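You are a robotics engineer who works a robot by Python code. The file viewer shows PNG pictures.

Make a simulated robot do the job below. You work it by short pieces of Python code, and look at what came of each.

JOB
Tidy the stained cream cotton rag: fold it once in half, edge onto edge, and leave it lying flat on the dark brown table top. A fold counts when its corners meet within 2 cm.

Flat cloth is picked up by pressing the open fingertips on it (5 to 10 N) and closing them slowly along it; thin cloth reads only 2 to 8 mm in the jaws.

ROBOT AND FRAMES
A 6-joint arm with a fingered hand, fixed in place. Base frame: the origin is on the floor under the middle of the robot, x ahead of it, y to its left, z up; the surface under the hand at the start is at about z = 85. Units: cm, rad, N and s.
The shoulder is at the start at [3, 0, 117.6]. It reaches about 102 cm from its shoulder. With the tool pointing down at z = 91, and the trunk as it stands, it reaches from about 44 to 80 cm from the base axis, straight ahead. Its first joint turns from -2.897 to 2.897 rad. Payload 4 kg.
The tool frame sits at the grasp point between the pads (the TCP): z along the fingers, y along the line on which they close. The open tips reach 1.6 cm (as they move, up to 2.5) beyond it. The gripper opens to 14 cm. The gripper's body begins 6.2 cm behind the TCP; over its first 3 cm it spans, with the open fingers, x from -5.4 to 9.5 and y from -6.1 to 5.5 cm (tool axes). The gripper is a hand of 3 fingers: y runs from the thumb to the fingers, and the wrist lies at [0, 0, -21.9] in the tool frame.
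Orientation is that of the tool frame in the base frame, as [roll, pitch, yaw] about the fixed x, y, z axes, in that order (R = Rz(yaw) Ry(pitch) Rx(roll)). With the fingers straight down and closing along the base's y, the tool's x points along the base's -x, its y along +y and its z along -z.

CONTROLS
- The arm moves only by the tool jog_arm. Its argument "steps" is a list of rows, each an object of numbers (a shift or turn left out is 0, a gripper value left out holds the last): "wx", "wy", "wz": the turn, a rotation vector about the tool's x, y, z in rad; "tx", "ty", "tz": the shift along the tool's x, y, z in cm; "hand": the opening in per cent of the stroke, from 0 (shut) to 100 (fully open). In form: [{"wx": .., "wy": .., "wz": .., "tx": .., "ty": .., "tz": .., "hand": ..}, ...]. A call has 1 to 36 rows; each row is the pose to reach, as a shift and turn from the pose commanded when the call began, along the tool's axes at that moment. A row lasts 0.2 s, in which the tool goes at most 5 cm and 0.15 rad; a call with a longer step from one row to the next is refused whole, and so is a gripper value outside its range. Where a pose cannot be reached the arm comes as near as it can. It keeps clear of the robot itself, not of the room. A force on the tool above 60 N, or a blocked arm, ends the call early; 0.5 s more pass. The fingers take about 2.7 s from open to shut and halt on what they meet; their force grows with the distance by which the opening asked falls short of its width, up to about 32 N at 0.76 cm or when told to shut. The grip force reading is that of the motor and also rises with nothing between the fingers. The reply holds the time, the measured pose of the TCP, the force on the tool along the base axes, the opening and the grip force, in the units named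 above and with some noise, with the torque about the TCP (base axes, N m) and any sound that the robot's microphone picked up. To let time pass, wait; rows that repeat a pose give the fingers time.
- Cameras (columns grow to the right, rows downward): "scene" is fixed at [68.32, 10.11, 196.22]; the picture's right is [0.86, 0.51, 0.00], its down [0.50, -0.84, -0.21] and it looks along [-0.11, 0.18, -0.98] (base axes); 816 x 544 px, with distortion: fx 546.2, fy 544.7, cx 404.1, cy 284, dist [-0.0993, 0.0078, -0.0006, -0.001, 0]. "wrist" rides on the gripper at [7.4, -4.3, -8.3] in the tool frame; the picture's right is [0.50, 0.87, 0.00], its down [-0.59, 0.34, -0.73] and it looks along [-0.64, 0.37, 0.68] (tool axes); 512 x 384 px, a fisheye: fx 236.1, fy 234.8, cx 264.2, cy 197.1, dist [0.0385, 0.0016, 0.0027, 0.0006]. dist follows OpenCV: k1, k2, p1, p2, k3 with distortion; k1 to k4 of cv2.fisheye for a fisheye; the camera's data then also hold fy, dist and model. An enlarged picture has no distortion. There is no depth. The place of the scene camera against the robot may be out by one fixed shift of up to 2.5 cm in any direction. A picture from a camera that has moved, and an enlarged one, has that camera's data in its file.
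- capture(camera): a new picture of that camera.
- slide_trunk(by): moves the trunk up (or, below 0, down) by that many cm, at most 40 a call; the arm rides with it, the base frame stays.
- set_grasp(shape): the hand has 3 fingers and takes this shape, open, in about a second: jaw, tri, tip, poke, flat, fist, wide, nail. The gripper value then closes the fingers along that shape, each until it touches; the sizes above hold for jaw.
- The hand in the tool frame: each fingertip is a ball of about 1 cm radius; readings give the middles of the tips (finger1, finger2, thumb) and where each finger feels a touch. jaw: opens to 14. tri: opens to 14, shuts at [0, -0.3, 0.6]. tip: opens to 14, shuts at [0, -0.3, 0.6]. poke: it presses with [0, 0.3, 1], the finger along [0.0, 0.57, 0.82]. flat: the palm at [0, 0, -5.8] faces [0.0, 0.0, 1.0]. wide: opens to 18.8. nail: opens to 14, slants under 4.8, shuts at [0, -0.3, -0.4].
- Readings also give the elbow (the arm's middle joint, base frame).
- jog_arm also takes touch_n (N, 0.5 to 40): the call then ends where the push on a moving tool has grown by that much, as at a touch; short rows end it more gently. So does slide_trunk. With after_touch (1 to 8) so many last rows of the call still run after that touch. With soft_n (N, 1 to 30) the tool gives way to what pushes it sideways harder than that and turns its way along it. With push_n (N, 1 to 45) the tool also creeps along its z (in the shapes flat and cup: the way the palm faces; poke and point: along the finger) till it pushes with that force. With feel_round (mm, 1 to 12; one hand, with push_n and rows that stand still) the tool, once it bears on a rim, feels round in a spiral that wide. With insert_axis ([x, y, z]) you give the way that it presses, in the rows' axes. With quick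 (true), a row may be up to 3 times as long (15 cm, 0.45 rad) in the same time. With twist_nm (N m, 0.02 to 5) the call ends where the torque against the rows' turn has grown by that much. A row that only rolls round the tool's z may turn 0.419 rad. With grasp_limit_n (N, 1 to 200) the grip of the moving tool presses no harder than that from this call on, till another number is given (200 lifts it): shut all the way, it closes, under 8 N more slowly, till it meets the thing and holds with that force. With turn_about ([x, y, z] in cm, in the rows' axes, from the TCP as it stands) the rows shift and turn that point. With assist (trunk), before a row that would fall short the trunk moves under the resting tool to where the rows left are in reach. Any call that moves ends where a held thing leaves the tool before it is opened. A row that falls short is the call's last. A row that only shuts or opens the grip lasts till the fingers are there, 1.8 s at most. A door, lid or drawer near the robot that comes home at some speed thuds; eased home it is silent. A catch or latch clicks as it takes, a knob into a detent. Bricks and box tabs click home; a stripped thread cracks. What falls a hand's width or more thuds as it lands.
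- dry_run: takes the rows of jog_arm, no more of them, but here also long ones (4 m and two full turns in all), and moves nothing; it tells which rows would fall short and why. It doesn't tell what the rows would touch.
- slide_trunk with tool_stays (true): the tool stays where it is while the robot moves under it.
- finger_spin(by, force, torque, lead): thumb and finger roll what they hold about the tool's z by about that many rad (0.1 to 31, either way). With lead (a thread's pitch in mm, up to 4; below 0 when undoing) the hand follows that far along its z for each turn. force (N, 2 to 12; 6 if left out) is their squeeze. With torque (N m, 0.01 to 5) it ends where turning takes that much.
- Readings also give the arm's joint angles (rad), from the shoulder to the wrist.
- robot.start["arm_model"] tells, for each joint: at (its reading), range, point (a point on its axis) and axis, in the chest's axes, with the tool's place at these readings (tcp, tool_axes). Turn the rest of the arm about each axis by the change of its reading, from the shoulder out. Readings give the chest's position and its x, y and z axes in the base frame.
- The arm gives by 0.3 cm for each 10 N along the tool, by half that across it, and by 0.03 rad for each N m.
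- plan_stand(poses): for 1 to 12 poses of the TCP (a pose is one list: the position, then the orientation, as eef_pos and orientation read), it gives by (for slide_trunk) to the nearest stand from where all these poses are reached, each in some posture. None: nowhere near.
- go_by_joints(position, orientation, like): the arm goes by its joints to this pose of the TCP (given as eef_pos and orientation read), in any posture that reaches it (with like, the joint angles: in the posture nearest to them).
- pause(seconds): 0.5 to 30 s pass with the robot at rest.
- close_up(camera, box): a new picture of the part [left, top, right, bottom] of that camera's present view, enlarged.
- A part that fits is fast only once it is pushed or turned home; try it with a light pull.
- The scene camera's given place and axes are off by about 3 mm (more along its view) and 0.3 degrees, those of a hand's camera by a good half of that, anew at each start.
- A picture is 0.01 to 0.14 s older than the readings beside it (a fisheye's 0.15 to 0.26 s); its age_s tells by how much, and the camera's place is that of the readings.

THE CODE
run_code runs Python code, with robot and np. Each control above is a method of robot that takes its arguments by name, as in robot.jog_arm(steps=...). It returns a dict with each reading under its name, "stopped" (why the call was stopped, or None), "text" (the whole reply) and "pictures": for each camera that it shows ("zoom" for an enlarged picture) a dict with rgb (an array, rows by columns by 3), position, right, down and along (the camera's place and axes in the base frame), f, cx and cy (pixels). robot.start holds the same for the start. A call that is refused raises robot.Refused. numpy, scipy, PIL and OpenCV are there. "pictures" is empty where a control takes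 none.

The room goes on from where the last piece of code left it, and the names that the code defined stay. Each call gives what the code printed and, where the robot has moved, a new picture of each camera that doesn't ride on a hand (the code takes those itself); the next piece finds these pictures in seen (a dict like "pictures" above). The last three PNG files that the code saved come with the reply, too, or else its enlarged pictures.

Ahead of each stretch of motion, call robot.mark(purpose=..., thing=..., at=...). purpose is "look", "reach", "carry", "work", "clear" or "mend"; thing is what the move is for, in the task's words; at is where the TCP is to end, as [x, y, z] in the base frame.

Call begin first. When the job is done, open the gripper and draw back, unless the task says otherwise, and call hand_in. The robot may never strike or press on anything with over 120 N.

Request:
begin()

```text
The code runs in /workdir/runs/start0.
time_s: 0.0
eef_pos: [37.56, 30.5, 109.15]
orientation: [3.141, 0.0, 3.141]
force: [0.1, 0.2, 0.1]
wrist_torque: [0.02, -0.01, -0.04]
finger_gap: 13.99
gripper_force: 0.0
shape: jaw
fingertips: [[6.96, 4.04, 0.59], [-6.91, 3.95, 0.67], [-0.02, -8.01, 0.6]]
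joint angles: [-0.723, 0.281, 0.0, 2.264, 0.0, 1.571, -0.848]
elbow: [10.7, 6.77, 152.55]
trunk travel left (down, up): [-17.5, 41.5]
chest position: [0.03, 0.02, 117.66]
chest axes: [[1.0, 0.0004, -0.0002], [-0.0004, 1.0, -0.0002], [0.0002, 0.0002, 1.0]]
at 0 s; pictures: scene
```

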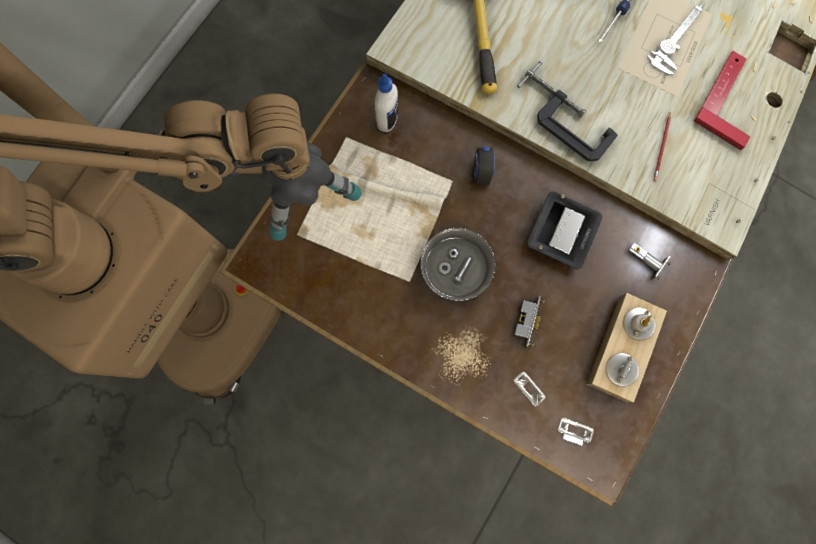

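```python
import numpy as np, cv2
from PIL import Image
print(robot.start.keys())
print(robot.start['arm_model'])
r=robot.close_up(camera='scene',box=[270,110,510,310])
z=r['pictures']['zoom']; print({k:(v if k!='rgb' else v.shape) for k,v in z.items()})
Image.fromarray(z['rgb']).save('z0.png')
w=robot.capture(camera='wrist')['pictures']['wrist']; print({k:(v if k!='rgb' else v.shape) for k,v in w.items()})
Image.fromarray(w['rgb']).resize((1024,768),Image.LANCZOS).save('w0.png')
s=robot.capture(camera='scene')['pictures']['scene']; print({k:(v if k!='rgb' else v.shape) for k,v in s.items()})
Image.fromarray(s['rgb']).resize((1632,1088),Image.LANCZOS).save('s0.png')
z0,w0,s0=z,w,s
```

```text
dict_keys(['stopped', 'text', 'time_s', 'eef_pos', 'orientation', 'force', 'wrist_torque', 'finger_gap', 'gripper_force', 'shape', 'fingertips', 'joint angles', 'elbow', 'trunk travel left (down, up)', 'chest position', 'chest axes', 'pictures', 'arm_model'])
{'at': [-0.72326, 0.28187, 0.0, 2.26369, -0.00017, 1.5708, -0.84788], 'range': [[-2.86234, 2.86234], [-0.90757, 1.46608], [0.0, 0.0], [0.48869, 2.9147], [-2.86234, 2.86234], [-2.00713, 2.00713], [-3.00197, 3.00197]], 'point': [[2.98, -0.02, -16.54], [2.98, -0.02, 0.03], [5.26, 1.99, 10.52], [10.56, 6.67, 34.99], [29.95, 23.79, 13.53], [37.44, 30.41, 13.54], [37.44, 30.41, 7.04]], 'axis': [[0.0002, 0.0002, -1.0], [0.0, 0.0, 0.0], [0.0, 0.0, 0.0], [0.0, 0.0, 0.0], [0.7496, 0.6619, 0.0002], [-0.6619, 0.7496, -0.0001], [0.0002, 0.0001, -1.0]], 'slides': [False, False, False, False, False, False, False], 'tcp': [37.45, 30.41, -8.37], 'tool_axes': [[-1.0, -0.0003, -0.0002], [-0.0003, 1.0, 0.0001], [0.0002, 0.0001, -1.0]]}
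{'position': array([ 68.32,  10.11, 196.22]), 'right': array([0.8577, 0.5142, 0.    ]), 'down': array([ 0.5031, -0.8392, -0.2066]), 'along': array([-0.1062,  0.1772, -0.9784]), 'f': 1455.3, 'cx': 446.1, 'cy': 471.9, 'age_s': 0.124, 'rgb': (542, 816, 3)}
{'position': array([ 30.12,  26.16, 117.35]), 'right': array([-0.5016,  0.8651, -0.0018]), 'down': array([0.5854, 0.3409, 0.7356]), 'along': array([ 0.637 ,  0.368 , -0.6774]), 'f': 236.1, 'cx': 264.2, 'cy': 197.1, 'fy': 234.8, 'dist': array([0.0385, 0.0016, 0.0027, 0.0006]), 'model': 'fisheye', 'age_s': 0.173, 'rgb': (384, 512, 3)}
{'position': array([ 68.32,  10.11, 196.22]), 'right': array([0.8577, 0.5142, 0.    ]), 'down': array([ 0.5031, -0.8392, -0.2066]), 'along': array([-0.1062,  0.1772, -0.9784]), 'f': 546.2, 'cx': 404.1, 'cy': 284.0, 'fy': 544.7, 'dist': array([-0.0993,  0.0078, -0.0006, -0.001 ,  0.    ]), 'model': 'radial', 'age_s': 0.124, 'rgb': (544, 816, 3)}
at 0 s; pictures: z0.png, w0.png, s0.png
```

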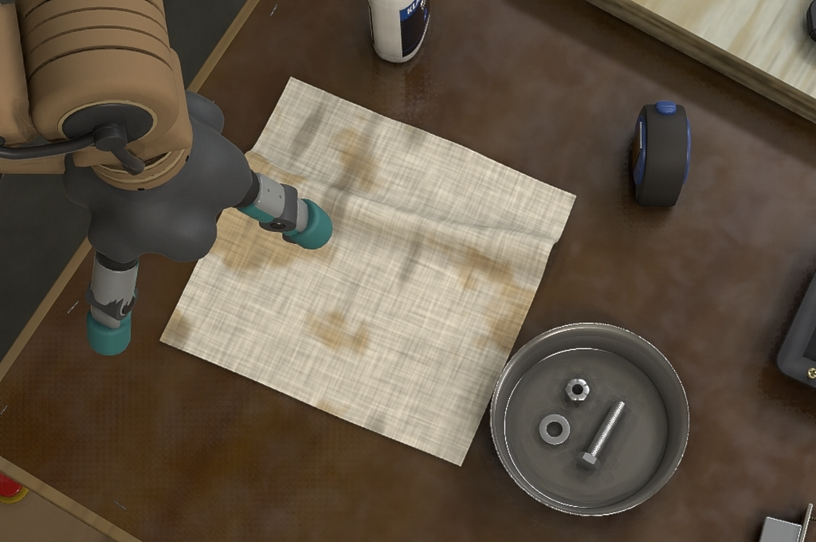

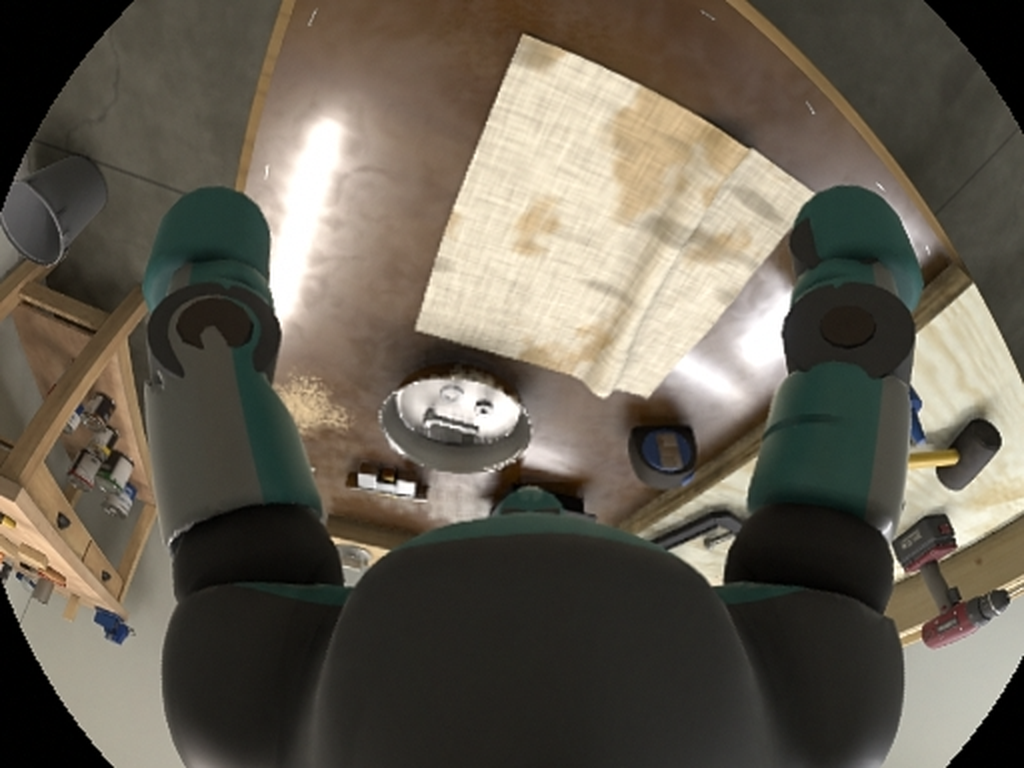

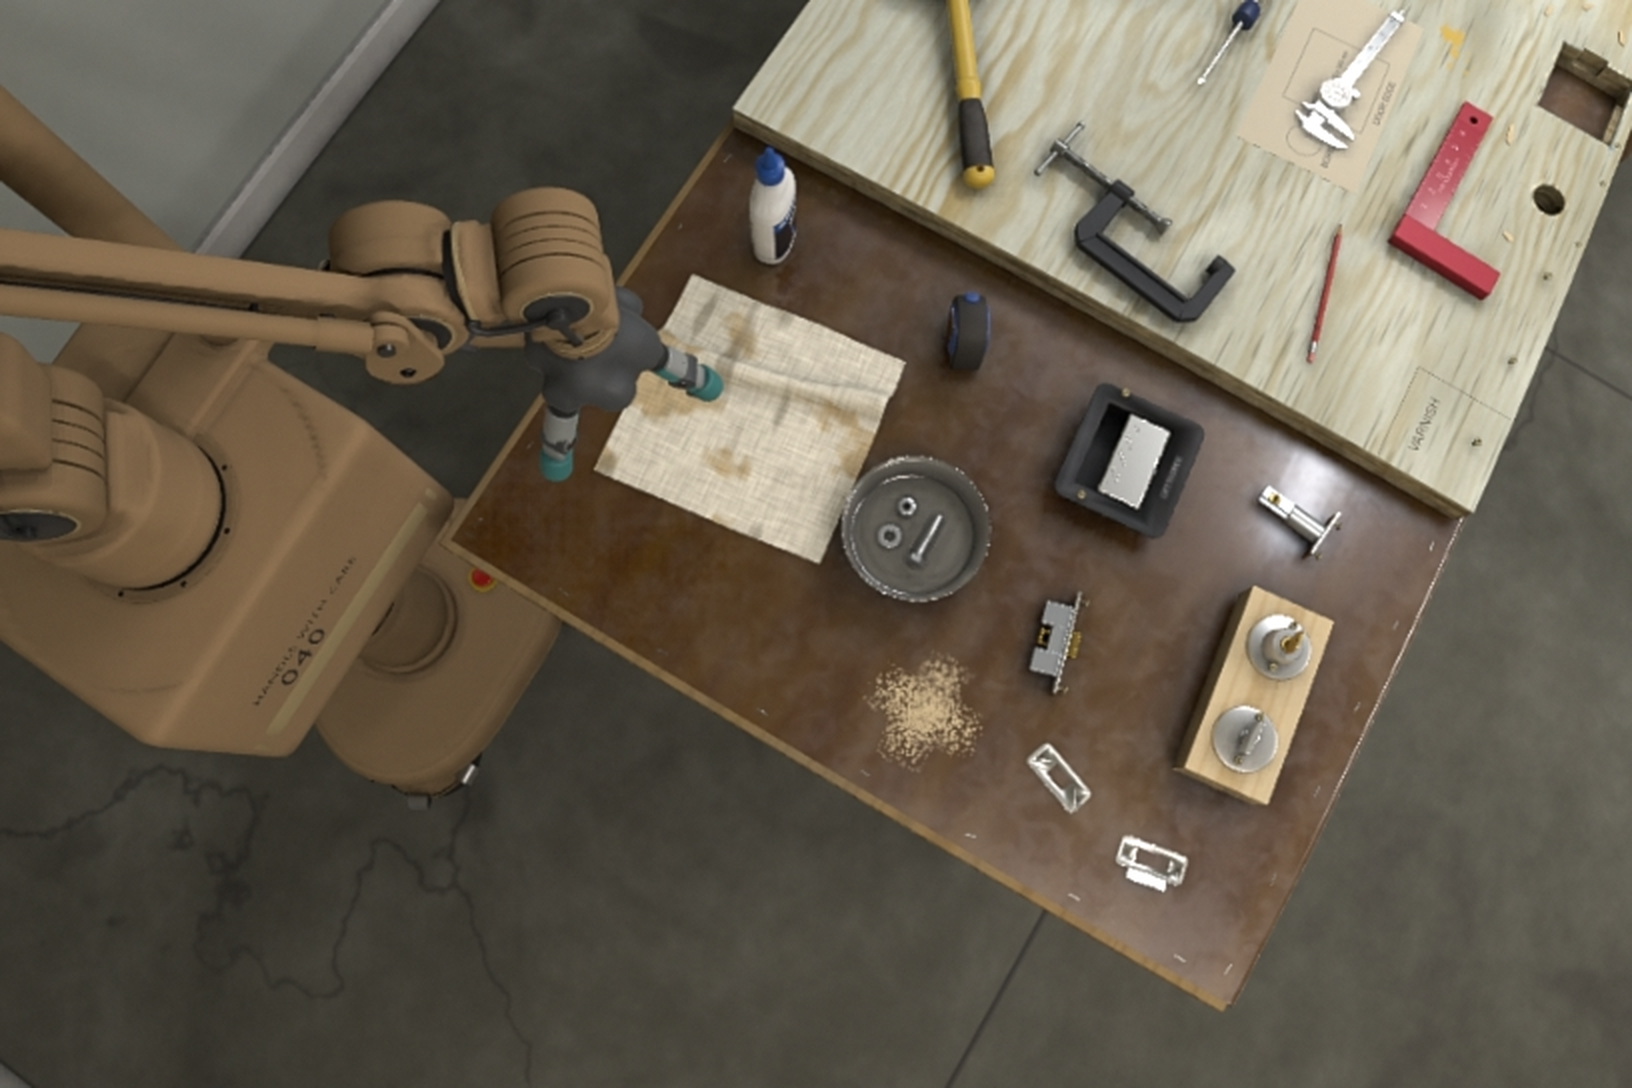

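```python
from scipy.spatial.transform import Rotation as Rot
from scipy.optimize import least_squares
def ray(p,u,v):
    f=p['f']; fy=p.get('fy',f); K=np.array([[f,0,p['cx']],[0,fy,p['cy']],[0,0,1.]])
    pt=np.array([[[u,v]]],float)
    m=p.get('model')
    if m=='fisheye': x,y=cv2.fisheye.undistortPoints(pt,K,np.array(p['dist'],float))[0,0]
    elif m=='radial': x,y=cv2.undistortPoints(pt,K,np.array(p['dist'],float))[0,0]
    else: x,y=(u-p['cx'])/f,(v-p['cy'])/fy
    d=x*np.array(p['right'])+y*np.array(p['down'])+np.array(p['along'])
    return d/np.linalg.norm(d)
def onz(p,u,v,z,sh=np.zeros(3)):
    d=ray(p,u,v); o=np.array(p['position'])+sh
    return o+d*(z-o[2])/d[2]
def proj(p,X,sh=np.zeros(3)):
    X=np.atleast_2d(X)-np.array(p['position'])-sh
    C=np.stack([X@p['right'],X@p['down'],X@p['along']],1)
    f=p['f']; fy=p.get('fy',f); K=np.array([[f,0,p['cx']],[0,fy,p['cy']],[0,0,1.]])
    m=p.get('model')
    if m=='fisheye': return cv2.fisheye.projectPoints(C[None],np.zeros(3),np.zeros(3),K,np.array(p['dist'],float))[0][0]
    if m=='radial': return cv2.projectPoints(C,np.zeros(3),np.zeros(3),K,np.array(p['dist'],float))[0][:,0]
    return np.stack([f*C[:,0]/C[:,2]+p['cx'],fy*C[:,1]/C[:,2]+p['cy']],1)
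np.set_printoptions(precision=2,suppress=True)
zc={'A':(160.5,341),'B':(461,465.5),'C':(576,196.5),'D':(291.5,77)}
wc={'A':(523/2,33/2),'B':(415/2,329/2),'C':(646/2,399/2)}
for k,v in zc.items(): print(k,onz(z0,*v,85))
for k,v in wc.items(): print(k,onz(w0,*v,85))
# fingertips
R0=Rot.from_euler('xyz',robot.start['orientation']).as_matrix()
for t in robot.start['fingertips']:
    P=np.array(robot.start['eef_pos'])+R0@np.array(t); print(P,proj(z0,P),proj(w0,P)*2)
for nm,v in {'bowl_c':(589,419),'bowl_l':(490,415),'bottle':(398,45),'tape':(660,165)}.items(): print(nm,onz(z0,*v,85),onz(z0,*v,90))
for box,n in (([335,125,465,255],'a'),([290,180,440,290],'b')):
    zz=robot.close_up(camera='scene',box=box)['pictures']['zoom']; Image.fromarray(zz['rgb']).save(f'z{n}.png')
zz=robot.close_up(camera='wrist',box=[190,0,430,210])['pictures']['zoom']; Image.fromarray(zz['rgb']).save('zw.png'); zw0=zz
```

```text
A [31.27 27.7  85.  ]
B [56.98 31.29 85.  ]
C [53.54 55.33 85.  ]
D [28.06 52.35 85.  ]
A [32.4  27.04 85.  ]
B [58.15 30.59 85.  ]
C [55.02 54.69 85.  ]
[ 30.6   34.54 108.56] [[140.1  141.39]] [[830.27 252.22]]
[ 44.47  34.45 108.48] [[321.43 247.47]] [[528.03 513.27]]
[ 37.58  22.49 108.55] [[127.03 348.39]] [[231.49 250.23]]
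bowl_c [63.71 39.69 85.  ] [63.91 38.36 90.  ]
bowl_l [56.86 35.96 85.  ] [57.37 34.8  90.  ]
bottle [34.13 59.36 85.  ] [35.67 57.14 90.  ]
tape [58.06 61.24 85.  ] [58.52 58.94 90.  ]
at 0 s; pictures: za.png, zb.png, zw.png
```

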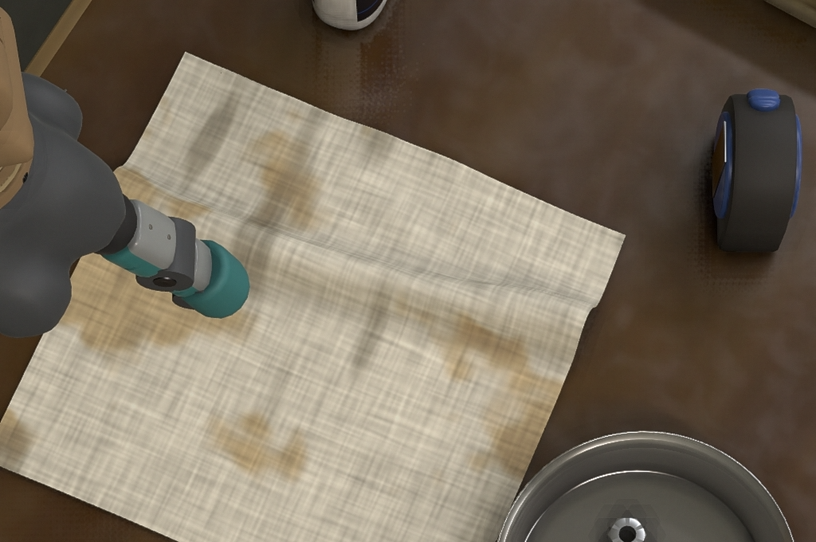

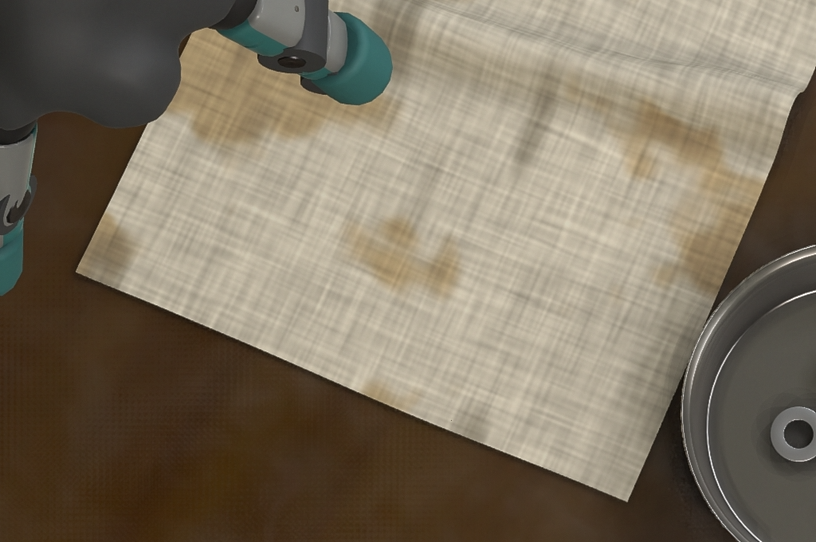

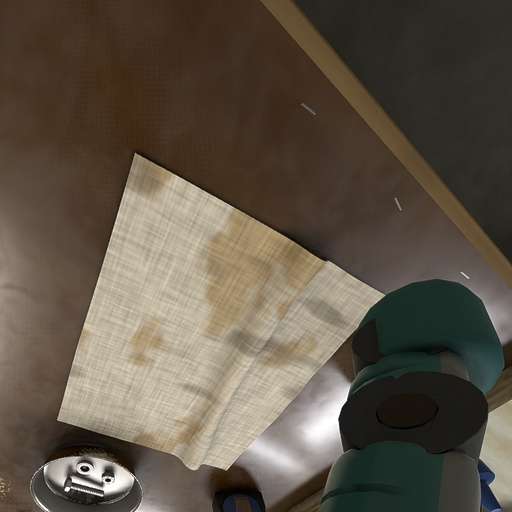

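```python
def zoom(cam,box,name=None,up=1):
    zz=robot.close_up(camera=cam,box=box)['pictures']['zoom']
    if name:
        im=Image.fromarray(zz['rgb'])
        if up!=1: im=im.resize((int(im.width*up),int(im.height*up)),Image.LANCZOS)
        im.save(name)
    return zz
z1=zoom('wrist',[270,150,350,210],'z1.png',2)
z2=zoom('wrist',[340,50,420,110],'z2.png',2)
z3=zoom('scene',[335,65,470,205],'z3.png',1.5)
for q in (z1,z2,z3): print({k:(v if k!='rgb' else v.shape) for k,v in q.items()})
```

```text
{'position': array([ 30.12,  26.16, 117.35]), 'right': array([-0.5 ,  0.87, -0.  ]), 'down': array([0.59, 0.34, 0.74]), 'along': array([ 0.64,  0.37, -0.68]), 'f': 1428.3, 'cx': -35.4, 'cy': 365.8, 'age_s': 0.173, 'rgb': (512, 512, 3)}
{'position': array([ 30.12,  26.16, 117.35]), 'right': array([-0.5 ,  0.87, -0.  ]), 'down': array([0.59, 0.34, 0.74]), 'along': array([ 0.64,  0.37, -0.68]), 'f': 958.7, 'cx': -331.8, 'cy': 847.7, 'age_s': 0.173, 'rgb': (512, 512, 3)}
{'position': array([ 68.32,  10.11, 196.22]), 'right': array([0.86, 0.51, 0.  ]), 'down': array([ 0.5 , -0.84, -0.21]), 'along': array([-0.11,  0.18, -0.98]), 'f': 2054.2, 'cx': 413.6, 'cy': 840.4, 'age_s': 0.124, 'rgb': (542, 816, 3)}
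at 0 s; pictures: z1.png, z2.png, z3.png
```

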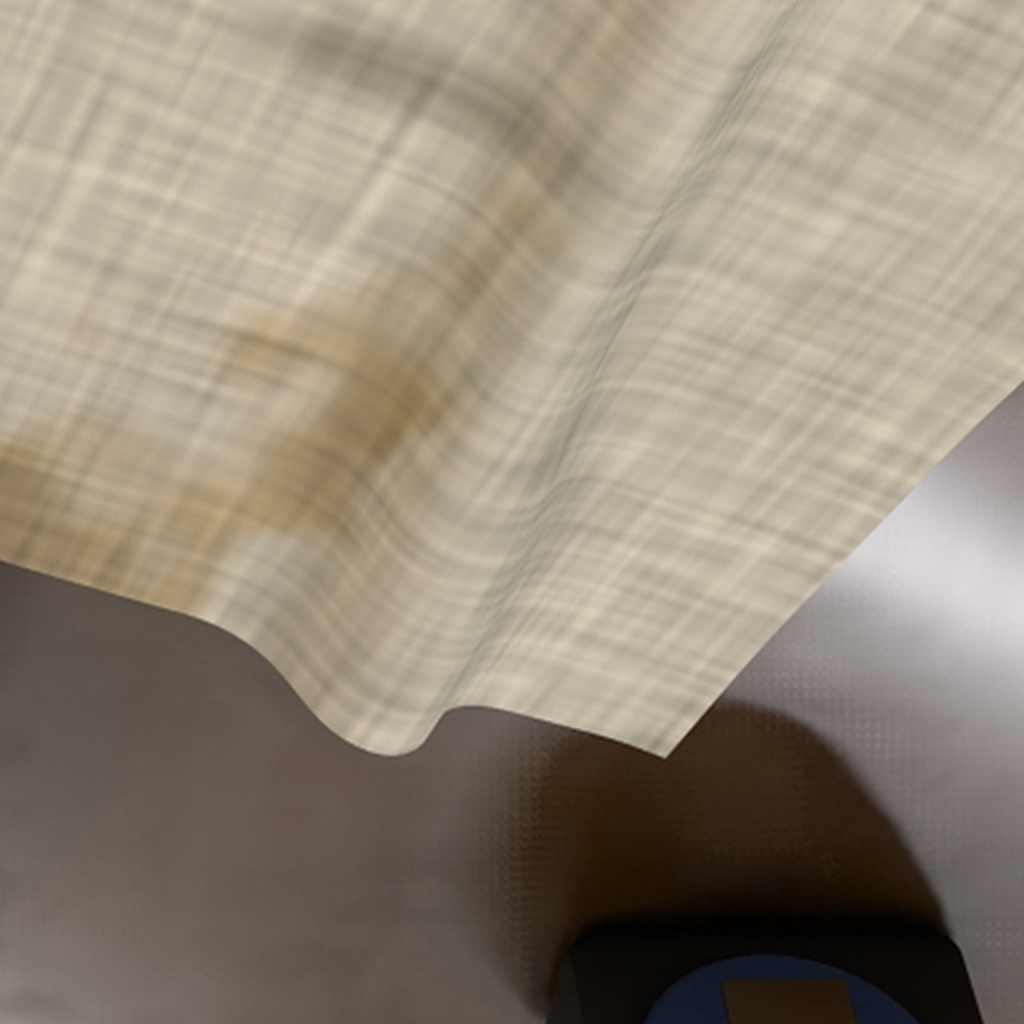

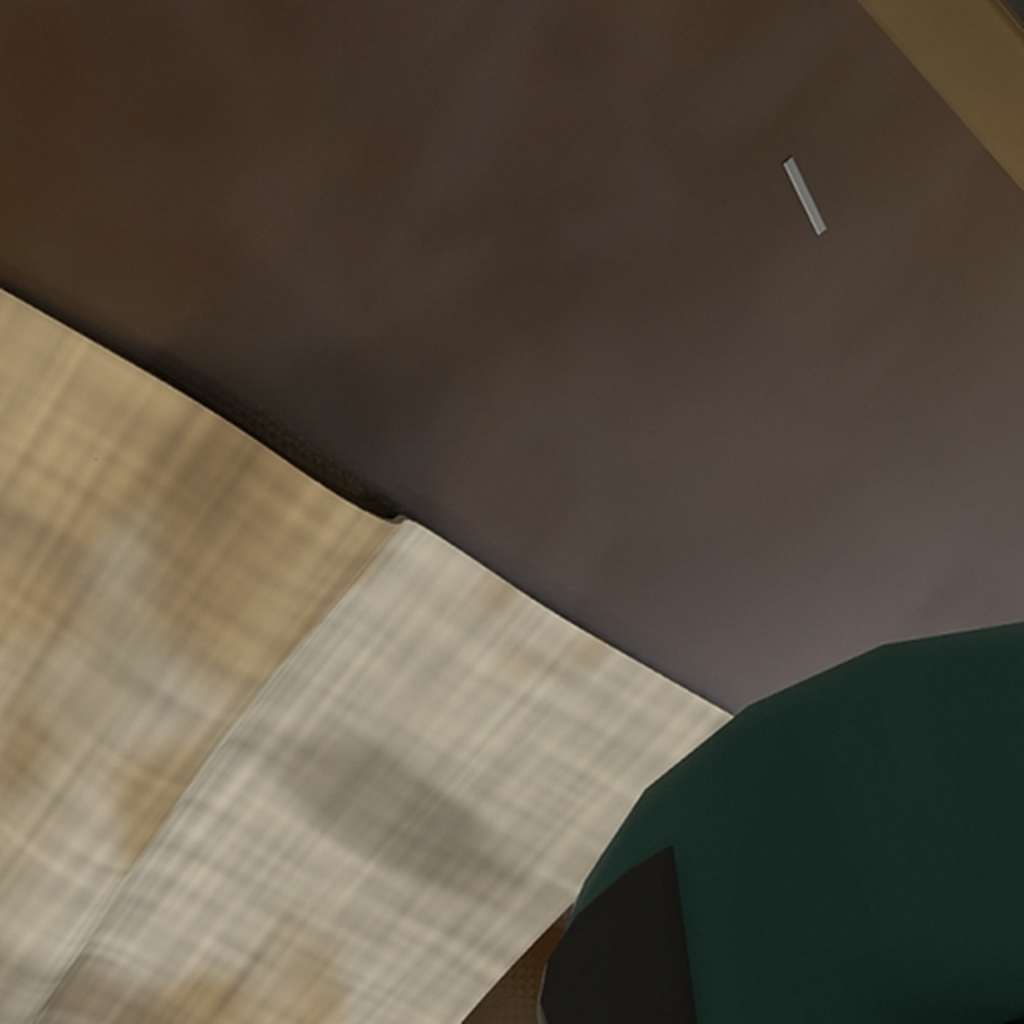

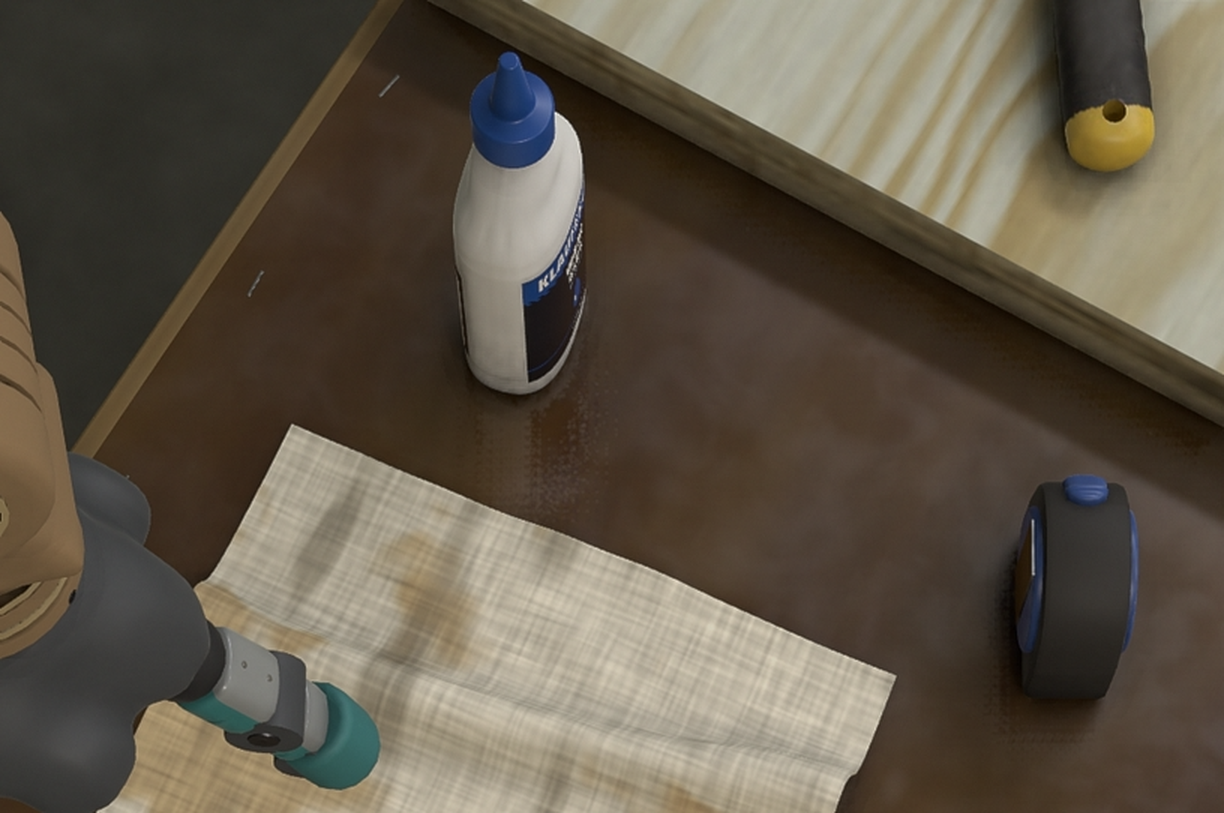

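```python
import time,os
print(os.cpu_count())
zw_pts={'A':(135,152.5),'B':(57.5,421),'C':(228,470)}
for zt in (84.5,85,85.3,85.6):
    print(zt,[ (k,onz(zw0,*v,zt)[:2]) for k,v in zw_pts.items()])
# fit table height and scene shift
def res(x):
    sh=np.array([x[0],x[1],x[2]]); out=[]
    for k in 'ABC': out+=list(onz(zw0,*zw_pts[k],x[3])[:2]-onz(z0,*zc[k],x[3],sh)[:2])
    P=np.array([44.47,34.45,108.48]); out+=list((proj(z0,P,sh)[0]-np.array([308,225]))*0.06*0.3)
    P=np.array([37.58,22.49,108.55]); out+=list((proj(z0,P,sh)[0]-np.array([109,334]))*0.06*0.3)
    out.append(0.05*x[2]); out.append(0.2*(x[3]-85.2))
    return out
sol=least_squares(res,[0,0,0,85]); print(sol.x,np.array(sol.fun))
SH=sol.x[:3]
Cn={k:onz(z0,*v,85.2,SH) for k,v in zc.items()}; print(Cn)
for a,b in ('AB','BC','CD','DA'): print(a,b,np.linalg.norm(Cn[a]-Cn[b]))
# ridge profile on the BC edge
B,C=onz(zw0,*zw_pts['B'],85.2),onz(z1,667/2,758/2,85.2)
e=(C-B)/np.linalg.norm(C-B); n=np.cross(e,[0,0,1])
prof=[]
for u,v in [(0,562),(100,588),(200,617),(250,645),(290,685),(330,728),(365,750),(395,756),(420,748),(440,718),(460,706),(490,706),(560,724),(620,742),(667,758)]:
    d=ray(z1,u/2,v/2); o=z1['position']; t=(B-o)@n/(d@n); P=o+t*d; prof.append([(P-B)@e,P[2]-85.2])
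prof=np.array(prof); print(prof.T); print('excess',np.linalg.norm(np.diff(prof,axis=0),axis=1).sum()-(prof[-1,0]-prof[0,0]))
# bottle
print('bottle base front',onz(z3,520/1.5,393/1.5,85,SH))
for h in (98,100,102,104): print(h,onz(z3,509/1.5,58/1.5,h,SH))
print('tape',onz(z3,1065/1.5,697/1.5,86,SH),onz(z3,1085/1.5,490/1.5,91,SH))
print('bowl',onz(z0,589,419,90,SH),onz(z0,490,415,90,SH))
```

```text
2
84.5 [('A', array([32.47, 27.07])), ('B', array([58.79, 30.82])), ('C', array([55.07, 55.36]))]
85 [('A', array([32.43, 27.05])), ('B', array([58.35, 30.75])), ('C', array([54.69, 54.91]))]
85.3 [('A', array([32.41, 27.05])), ('B', array([58.09, 30.7 ])), ('C', array([54.46, 54.65]))]
85.6 [('A', array([32.39, 27.04])), ('B', array([57.83, 30.66])), ('C', array([54.23, 54.38]))]
[ 1.35 -0.66  0.51 84.99] [-0.01 -0.07  0.08  0.02 -0.12  0.04  0.03  0.12  0.14 -0.04  0.03 -0.04]
{'A': array([32.51, 27.09, 85.2 ]), 'B': array([58.3 , 30.69, 85.2 ]), 'C': array([54.84, 54.8 , 85.2 ]), 'D': array([29.3 , 51.81, 85.2 ])}
A B 26.040663663435932
B C 24.35324544755806
C D 25.717778719069788
D A 24.929787792729798
[[12.04 13.76 15.51 16.37 17.03 17.67 18.26 18.8  19.29 19.77 20.2  20.79
  22.12 23.28 24.18]
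 [-0.03 -0.1  -0.11  0.2   0.85  1.56  1.83  1.77  1.43  0.62  0.2  -0.01
  -0.07 -0.06  0.  ]]
excess 1.4840240373470657
bottle base front [36.18 57.62 85.  ]
98 [32.99 62.91 98.  ]
100 [ 33.73  61.83 100.  ]
102 [ 34.47  60.75 102.  ]
104 [ 35.21  59.66 104.  ]
tape [60.9  57.12 86.  ] [57.95 62.46 91.  ]
bowl [65.24 37.83 90.  ] [58.67 34.26 90.  ]
at 0 s; pictures: none, as the robot has not moved
```

```python
import shutil,importlib.util
print([shutil.which(c) for c in ('gcc','cc','g++','clang')],[m for m in ('numba','matplotlib') if importlib.util.find_spec(m)])
ex=(Cn['B']-Cn['A']); ex/=np.linalg.norm(ex); ey=np.cross([0,0,1.],ex); ez=np.array([0,0,1.])
mAB=(Cn['A']+Cn['B'])/2; mDC=(Cn['C']+Cn['D'])/2
print(ex,ey,mAB,mDC,np.degrees(np.arctan2(ex[1],ex[0])))
def ori(yaw,tilt):
    # tool down, y axis along ey turned by yaw; tilt>0 leans the wrist toward -ey
    Rb=np.stack([-ex,ey,-ez],1)
    return Rot.from_rotvec(ex*tilt).as_matrix()@Rot.from_rotvec(ez*yaw).as_matrix()@Rb
def eul(R): return list(Rot.from_matrix(R).as_euler('xyz'))
for yaw in (0,np.pi):
  for tilt in (0.6,0.9,1.2):
    poses=[list(mDC-2.5*ey+ez*1.5)+eul(ori(yaw,0)), list((mDC+mAB)/2+ez*12)+eul(ori(yaw,tilt/2)), list(mAB+ez*3)+eul(ori(yaw,tilt))]
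    print(yaw,tilt,robot.plan_stand(poses=[[float(a) for a in p] for p in poses])['text'])
```

```text
[None, None, None, None] []
[0.99 0.14 0.  ] [-0.14  0.99  0.  ] [45.41 28.89 85.2 ] [42.07 53.3  85.2 ] 7.955466556312371
0 0.6 by: 0.0
0 0.9 by: -10.0
0 1.2 by: None
3.141592653589793 0.6 by: 0.0
3.141592653589793 0.9 by: -10.0
3.141592653589793 1.2 by: None
at 0 s; pictures: scene
```

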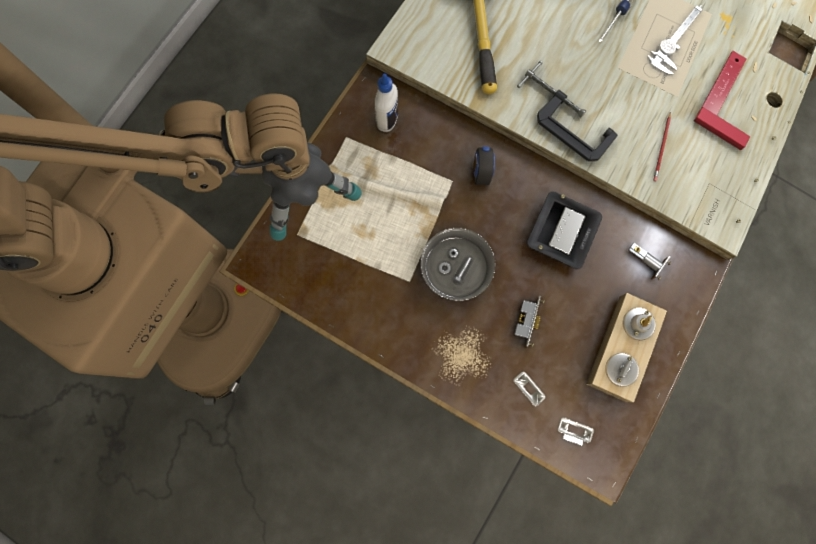

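```python
src=r'''
import numpy as np, scipy.sparse as sp, cv2
from scipy.spatial import cKDTree
from scipy.spatial.transform import Rotation as Rot
class Cloth:
    def __init__(s,N=16,lg=1.3,shear=None,mu=0.7,muc=0.5,damp=3.,L=26.,ruck=True):
        s.N=N;h=s.h=L/(N-1);s.mu=mu;s.muc=muc;s.damp=damp;s.dt=4e-4;s.L=L
        u,v=np.meshgrid(np.linspace(-L/2,L/2,N),np.linspace(0,L,N),indexing='ij')
        s.uv=np.stack([u.ravel(),v.ravel()],1); I=np.arange(N*N).reshape(N,N); s.I=I
        s.x=np.c_[s.uv,np.zeros(N*N)]; s.v=np.zeros_like(s.x)
        E=[np.c_[I[:-1].ravel(),I[1:].ravel()],np.c_[I[:,:-1].ravel(),I[:,1:].ravel()]]
        d1=np.c_[I[:-1,:-1].ravel(),I[1:,1:].ravel()];d2=np.c_[I[1:,:-1].ravel(),I[:-1,1:].ravel()]
        k=1.2e6; ks=[np.full(len(e),k) for e in E]
        if shear is None: E+=[d1];ks+=[np.full(len(d1),k*.5)]
        else: E+=[d1,d2];ks+=[np.full(len(d1),shear)]*2
        s.E=np.vstack(E);s.k=np.concatenate(ks);n=len(s.E)
        s.D=sp.csr_matrix((np.r_[np.ones(n),-np.ones(n)],(np.r_[np.arange(n),np.arange(n)],np.r_[s.E[:,1],s.E[:,0]])),shape=(n,N*N));s.DT=s.D.T.tocsr()
        s.l0=np.linalg.norm(s.D@s.x,axis=1)
        a,b,c,d=I[:-1,:-1].ravel(),I[1:,:-1].ravel(),I[1:,1:].ravel(),I[:-1,1:].ravel()
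        s.T=np.vstack([np.c_[a,b,c],np.c_[a,c,d]])
        D1=sp.diags([-1,1],[0,1],shape=(N-1,N));D2=sp.diags([1,-2,1],[0,1,2],shape=(N-2,N));Id=sp.eye(N)
        Ku=sp.kron(D2,Id);Kv=sp.kron(Id,D2);Kw=sp.kron(D1,D1)
        s.K=((Ku.T@Ku+Kv.T@Kv+2*Kw.T@Kw)*981*lg**3/h**4).tocsr()
        rows=[sp.eye(N*N).tocsr()]
        ee=np.vstack([E[0],E[1],d1]);m=len(ee)
        rows.append(sp.csr_matrix((np.full(2*m,.5),(np.repeat(np.arange(m),2),ee.ravel())),shape=(m,N*N)))
        s.S=sp.vstack(rows).tocsr();s.ST=s.S.T.tocsr();s.suv=s.S@s.uv;s.tuv=s.uv[s.T].mean(1)
        if ruck:
            X=s.x.reshape(N,N,3)
            for i in range(N):
                f=i/(N-1);c0=17+2*f;t=(np.arange(N-1)+.5)*h-c0
                th=np.where(abs(t)<3.5,-np.sin(t/3.5*np.pi)*(0.8+.2*f),0)
                X[i,1:,1]=np.cumsum(h*np.cos(th));X[i,1:,2]=np.maximum(np.cumsum(h*np.sin(th)),0)
        s.n=0;s.att=None;s.th=.3;s.frames=[]
    def cand(s):
        P=s.S@s.x;Cc=s.x[s.T].mean(1)
        M=cKDTree(P).sparse_distance_matrix(cKDTree(Cc),s.h*.75+.7,output_type='ndarray')
        i,j=M['i'],M['j'];ok=np.linalg.norm(s.suv[i]-s.tuv[j],axis=1)>s.h*1.3;i,j=i[ok],j[ok]
        A,B,C=[s.x[s.T[j,q]] for q in range(3)];e1=B-A;e2=C-A;n=np.cross(e1,e2);nn=(n*n).sum(1)+1e-9;r=P[i]-A
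        b1=(np.cross(r,e2)*n).sum(1)/nn;b2=(np.cross(e1,r)*n).sum(1)/nn;b0=1-b1-b2;n/=np.sqrt(nn)[:,None];d=(r*n).sum(1)
        ok=(np.minimum(np.minimum(b0,b1),b2)>-.08)&(abs(d)<.7)
        i,j,n,d=i[ok],j[ok],n[ok],d[ok];W=np.c_[b0[ok],b1[ok],b2[ok]];m=len(i)
        if m==0: s.G=None;return
        s.G=(s.S[i]-sp.csr_matrix((W.ravel(),(np.repeat(np.arange(m),3),s.T[j].ravel())),shape=(m,s.N**2))).tocsr();s.GT=s.G.T.tocsr();s.gn=n*np.sign(d)[:,None]
    def run(s,T,pose=None,balls=None,muf=0.,extra=None):
        ns=int(T/s.dt);dt=s.dt
        for q in range(ns):
            f=(q+1)/ns
            if q%12==0:
                s.cand()
            if pose is not None and q%4==0:
                p,R=pose(f); Bc=(balls(f)@R.T+p) if balls else None
                if Bc is not None:
                    p2,R2=pose(min(f+1e-3,1));Bv=((balls(min(f+1e-3,1))@R2.T+p2)-Bc)/(1e-3*T)
                    P=s.S@s.x;near=np.where(np.linalg.norm(P[:,None]-Bc[None],axis=2)<1.5)
                    if q%12==0: Sn=s.S[near[0]];SnT=Sn.T.tocsr();bi=near[1]
                if s.att is not None: tgt=(s.att[1](f) if callable(s.att[1]) else s.att[1])@R.T+p
            d=s.D@s.x;dv=s.D@s.v;l=np.sqrt((d*d).sum(1));d/=l[:,None]
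            F=-(s.DT@(d*(s.k*(l-s.l0+2.0e-4*(dv*d).sum(1)))[:,None]))-s.K@(s.x+.004*s.v)-s.damp*s.v;F[:,2]-=981
            if s.G is not None:
                g=((s.G@s.x)*s.gn).sum(1);gv=s.G@s.v;vn=(gv*s.gn).sum(1);fn=np.maximum((s.th-g)*2e4-vn*30*(g<s.th),0)*(g<s.th)
                vt=gv-vn[:,None]*s.gn;sv=np.sqrt((vt*vt).sum(1))+1e-9
                F+=s.GT@(s.gn*fn[:,None]-vt*(np.minimum(s.muc*fn/sv,250))[:,None])
            if pose is not None and Bc is not None and len(bi):
                r=Sn@s.x-Bc[bi];l=np.sqrt((r*r).sum(1));r/=l[:,None];fn=np.maximum(.95-l,0)*1.5e5
                gv=Sn@s.v-Bv[bi];vt=gv-r*(gv*r).sum(1)[:,None];sv=np.sqrt((vt*vt).sum(1))+1e-9
                F+=SnT@(r*fn[:,None]-vt*np.minimum(muf*fn/sv,300)[:,None])
            if s.att is not None:
                A=s.att[0];F+=A.T@((tgt-A@s.x)*s.att[2]-100*(A@s.v))
            if extra: F+=extra(f)
            s.v+=dt*F
            vn=np.maximum(-s.x[:,2]/dt-s.v[:,2],0);s.v[:,2]+=vn
            sv=np.sqrt(s.v[:,0]**2+s.v[:,1]**2)+1e-12;s.v[:,:2]*=np.maximum(1-s.mu*vn/sv,0)[:,None]
            s.x+=dt*s.v
    def bary(s,pts):
        out=np.zeros((len(pts),s.N**2))
        for k,p in enumerate(pts):
            A,B,C=[s.x[s.T[:,q],:2] for q in range(3)];cr=lambda a,b:a[:,0]*b[:,1]-a[:,1]*b[:,0]
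            den=cr(B-A,C-A);b1=cr(p[:2]-A,C-A)/den;b2=cr(B-A,p[:2]-A)/den;W=np.c_[1-b1-b2,b1,b2];sc=W.min(1)
            zz=(W*s.x[s.T,2]).sum(1);j=np.argmax(np.where(sc>=0,10+zz,sc))
            if sc[j]>-.15: out[k,s.T[j]]=W[j]
        return out
    def corners(s):
        I=s.I;x=s.x;return x[I[0,-1]]-x[I[0,0]],x[I[-1,-1]]-x[I[-1,0]],x[I[s.N//2,-1]]-x[I[s.N//2,0]]
    def draw(s,az=0,el=90,W=260,sc=7):
        a,e=np.radians([az,el]);rt=np.array([np.cos(a),np.sin(a),0]);fw=np.array([-np.sin(a)*np.cos(e),np.cos(a)*np.cos(e),-np.sin(e)]);up=np.cross(rt,fw)
        X=s.x-[0,11,2];P=np.c_[W/2+sc*X@rt,W/2-sc*X@up];im=np.full((W,W,3),60,np.uint8)
        n=np.cross(s.x[s.T[:,1]]-s.x[s.T[:,0]],s.x[s.T[:,2]]-s.x[s.T[:,0]]);n/=np.linalg.norm(n,axis=1)[:,None]+1e-9
        for j in np.argsort(-(X[s.T].mean(1)@fw)):
            c=np.array([240,230,200]) if n[j]@fw<0 else np.array([130,190,250]);c=c*(.45+.55*abs(n[j]@np.array([.3,.4,.86])))
            cv2.fillConvexPoly(im,(P[s.T[j]]*16).astype(np.int32),[float(t) for t in c],cv2.LINE_AA,4)
        for q,c in ((s.I[0,-1],(255,0,0)),(s.I[-1,-1],(255,0,0)),(s.I[0,0],(0,255,0)),(s.I[-1,0],(0,255,0))): cv2.circle(im,tuple(int(t) for t in P[q]),2,c,-1)
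        return im
def tips(r):
    z=-6.56+np.sqrt(63.5-(r-4.5)**2);return np.array([[.866*r,.5*r,z],[-.866*r,.5*r,z],[0,-r,z]])
def fingers(r):
    t=tips(r);k=tips(4.5)*[1.15,1.15,0]+[0,0,-6.5];return np.vstack([t+(k-t)*f for f in (0,.12,.24,.36)])
def Rt(yaw,tilt): return Rot.from_rotvec([tilt,0,0]).as_matrix()@Rot.from_rotvec([0,0,yaw]).as_matrix()@np.diag([-1.,1,-1])
def pinch(c,xy,yaw,r0,r1=1.15):
    R=Rt(yaw,0);rr=lambda f:r0+(r1-r0)*f
    pose=lambda f:(np.array([xy[0],xy[1],tips(rr(f))[0,2]+1.]),R)
    p,_=pose(0);A=c.bary(tips(r0)@R.T+p);ok=A.sum(1)>.5
    c.att=(A[ok],lambda f:(tips(rr(f))+[0,0,1.])[ok],5e5)
    kick=np.exp(-((c.x[:,:2]-xy)**2).sum(1)/(r0*.6)**2)[:,None]*[0,0,4000.]
    c.run(.7,pose,lambda f:fingers(rr(f)),extra=lambda f:kick*(f<.4))
    p,_=pose(1);P=(c.S@c.x-p)@R;sel=np.argsort(np.linalg.norm((P-[0,0,.6])*[1,1,1.3],axis=1))[:7]
    c.att=(c.S[sel].toarray(),P[sel],2e5);c.r=r1;return p,c.suv[sel].mean(0)
'''
open('cl.py','w').write(src)
import sys; sys.path.insert(0,os.getcwd())
import cl,importlib; importlib.reload(cl)
import copy
from scipy.interpolate import PchipInterpolator
def trial(par,way,yaw=0,r0=3.2,back=None,T=2.5,nf=5,xy=None,c=None,rop=3.5):
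    if c is None:
        c=cl.Cloth(**par); c.run(.3)
    ye=c.x[c.I[c.N//2,-1],1]
    if xy is None: xy=np.array([0,ye-(back if back is not None else (r0*.5+.6 if yaw==0 else r0+.5))])
    p,uvp=cl.pinch(c,np.array(xy,float),yaw,r0)
    W=np.array([list(p)+[0]]+way(p,uvp)); s=np.r_[0,np.cumsum(np.linalg.norm(np.diff(W*[1,1,1,4],axis=0),axis=1))]; I=PchipInterpolator(s/s[-1],W)
    ims=[(c.draw(),c.draw(70,20))]
    for k in range(nf):
        def pose(f):
            w=I((k+f)/nf); return w[:3],cl.Rt(yaw,w[3])
        c.run(T/nf,pose,lambda f:cl.fingers(c.r)); ims.append((c.draw(),c.draw(70,20)))
    c.att=None; w=W[-1]; R=cl.Rt(yaw,w[3])
    c.run(.4,lambda f:(w[:3],R),lambda f:cl.fingers(c.r+(rop-c.r)*f),muf=.8)
    c.run(.5,lambda f:(w[:3]+f*np.array([0,-3,6]),R),lambda f:cl.fingers(rop),muf=.8); c.run(.5)
    ims.append((c.draw(),c.draw(70,20)))
    return c,np.vstack([np.hstack([i[0] for i in ims]),np.hstack([i[1] for i in ims])]),uvp
def arc(H,tilt,yend=1.5,zend=2.6):
    def way(p,uv):
        out=[]
        for f in np.linspace(0,1,9)[1:]:
            a=f*np.pi; out.append([p[0],yend+(p[1]-yend)*(1+np.cos(a))/2,p[2]+(zend-p[2])*f+(H-2.1)*np.sin(a),tilt*f])
        return out
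    return way
t=time.time()
c,im1,uv=trial(dict(),arc(10,.6)); print(time.time()-t,uv,c.corners())
c,im2,uv=trial(dict(shear=2e4),arc(10,.6)); print(time.time()-t,uv,c.corners())
Image.fromarray(np.vstack([im1,im2])).save('sim.png')
```

```text
14.126139640808105 [-0.87 24.51] (array([12.24, 11.38,  1.56]), array([-2.09,  6.03,  1.03]), array([0.58, 2.04, 0.98]))
28.478203296661377 [ 0.37 22.78] (array([-0.09,  6.14,  0.58]), array([-0.19,  5.34,  0.57]), array([-0.22,  5.35,  0.6 ]))
at 0 s; pictures: sim.png
```

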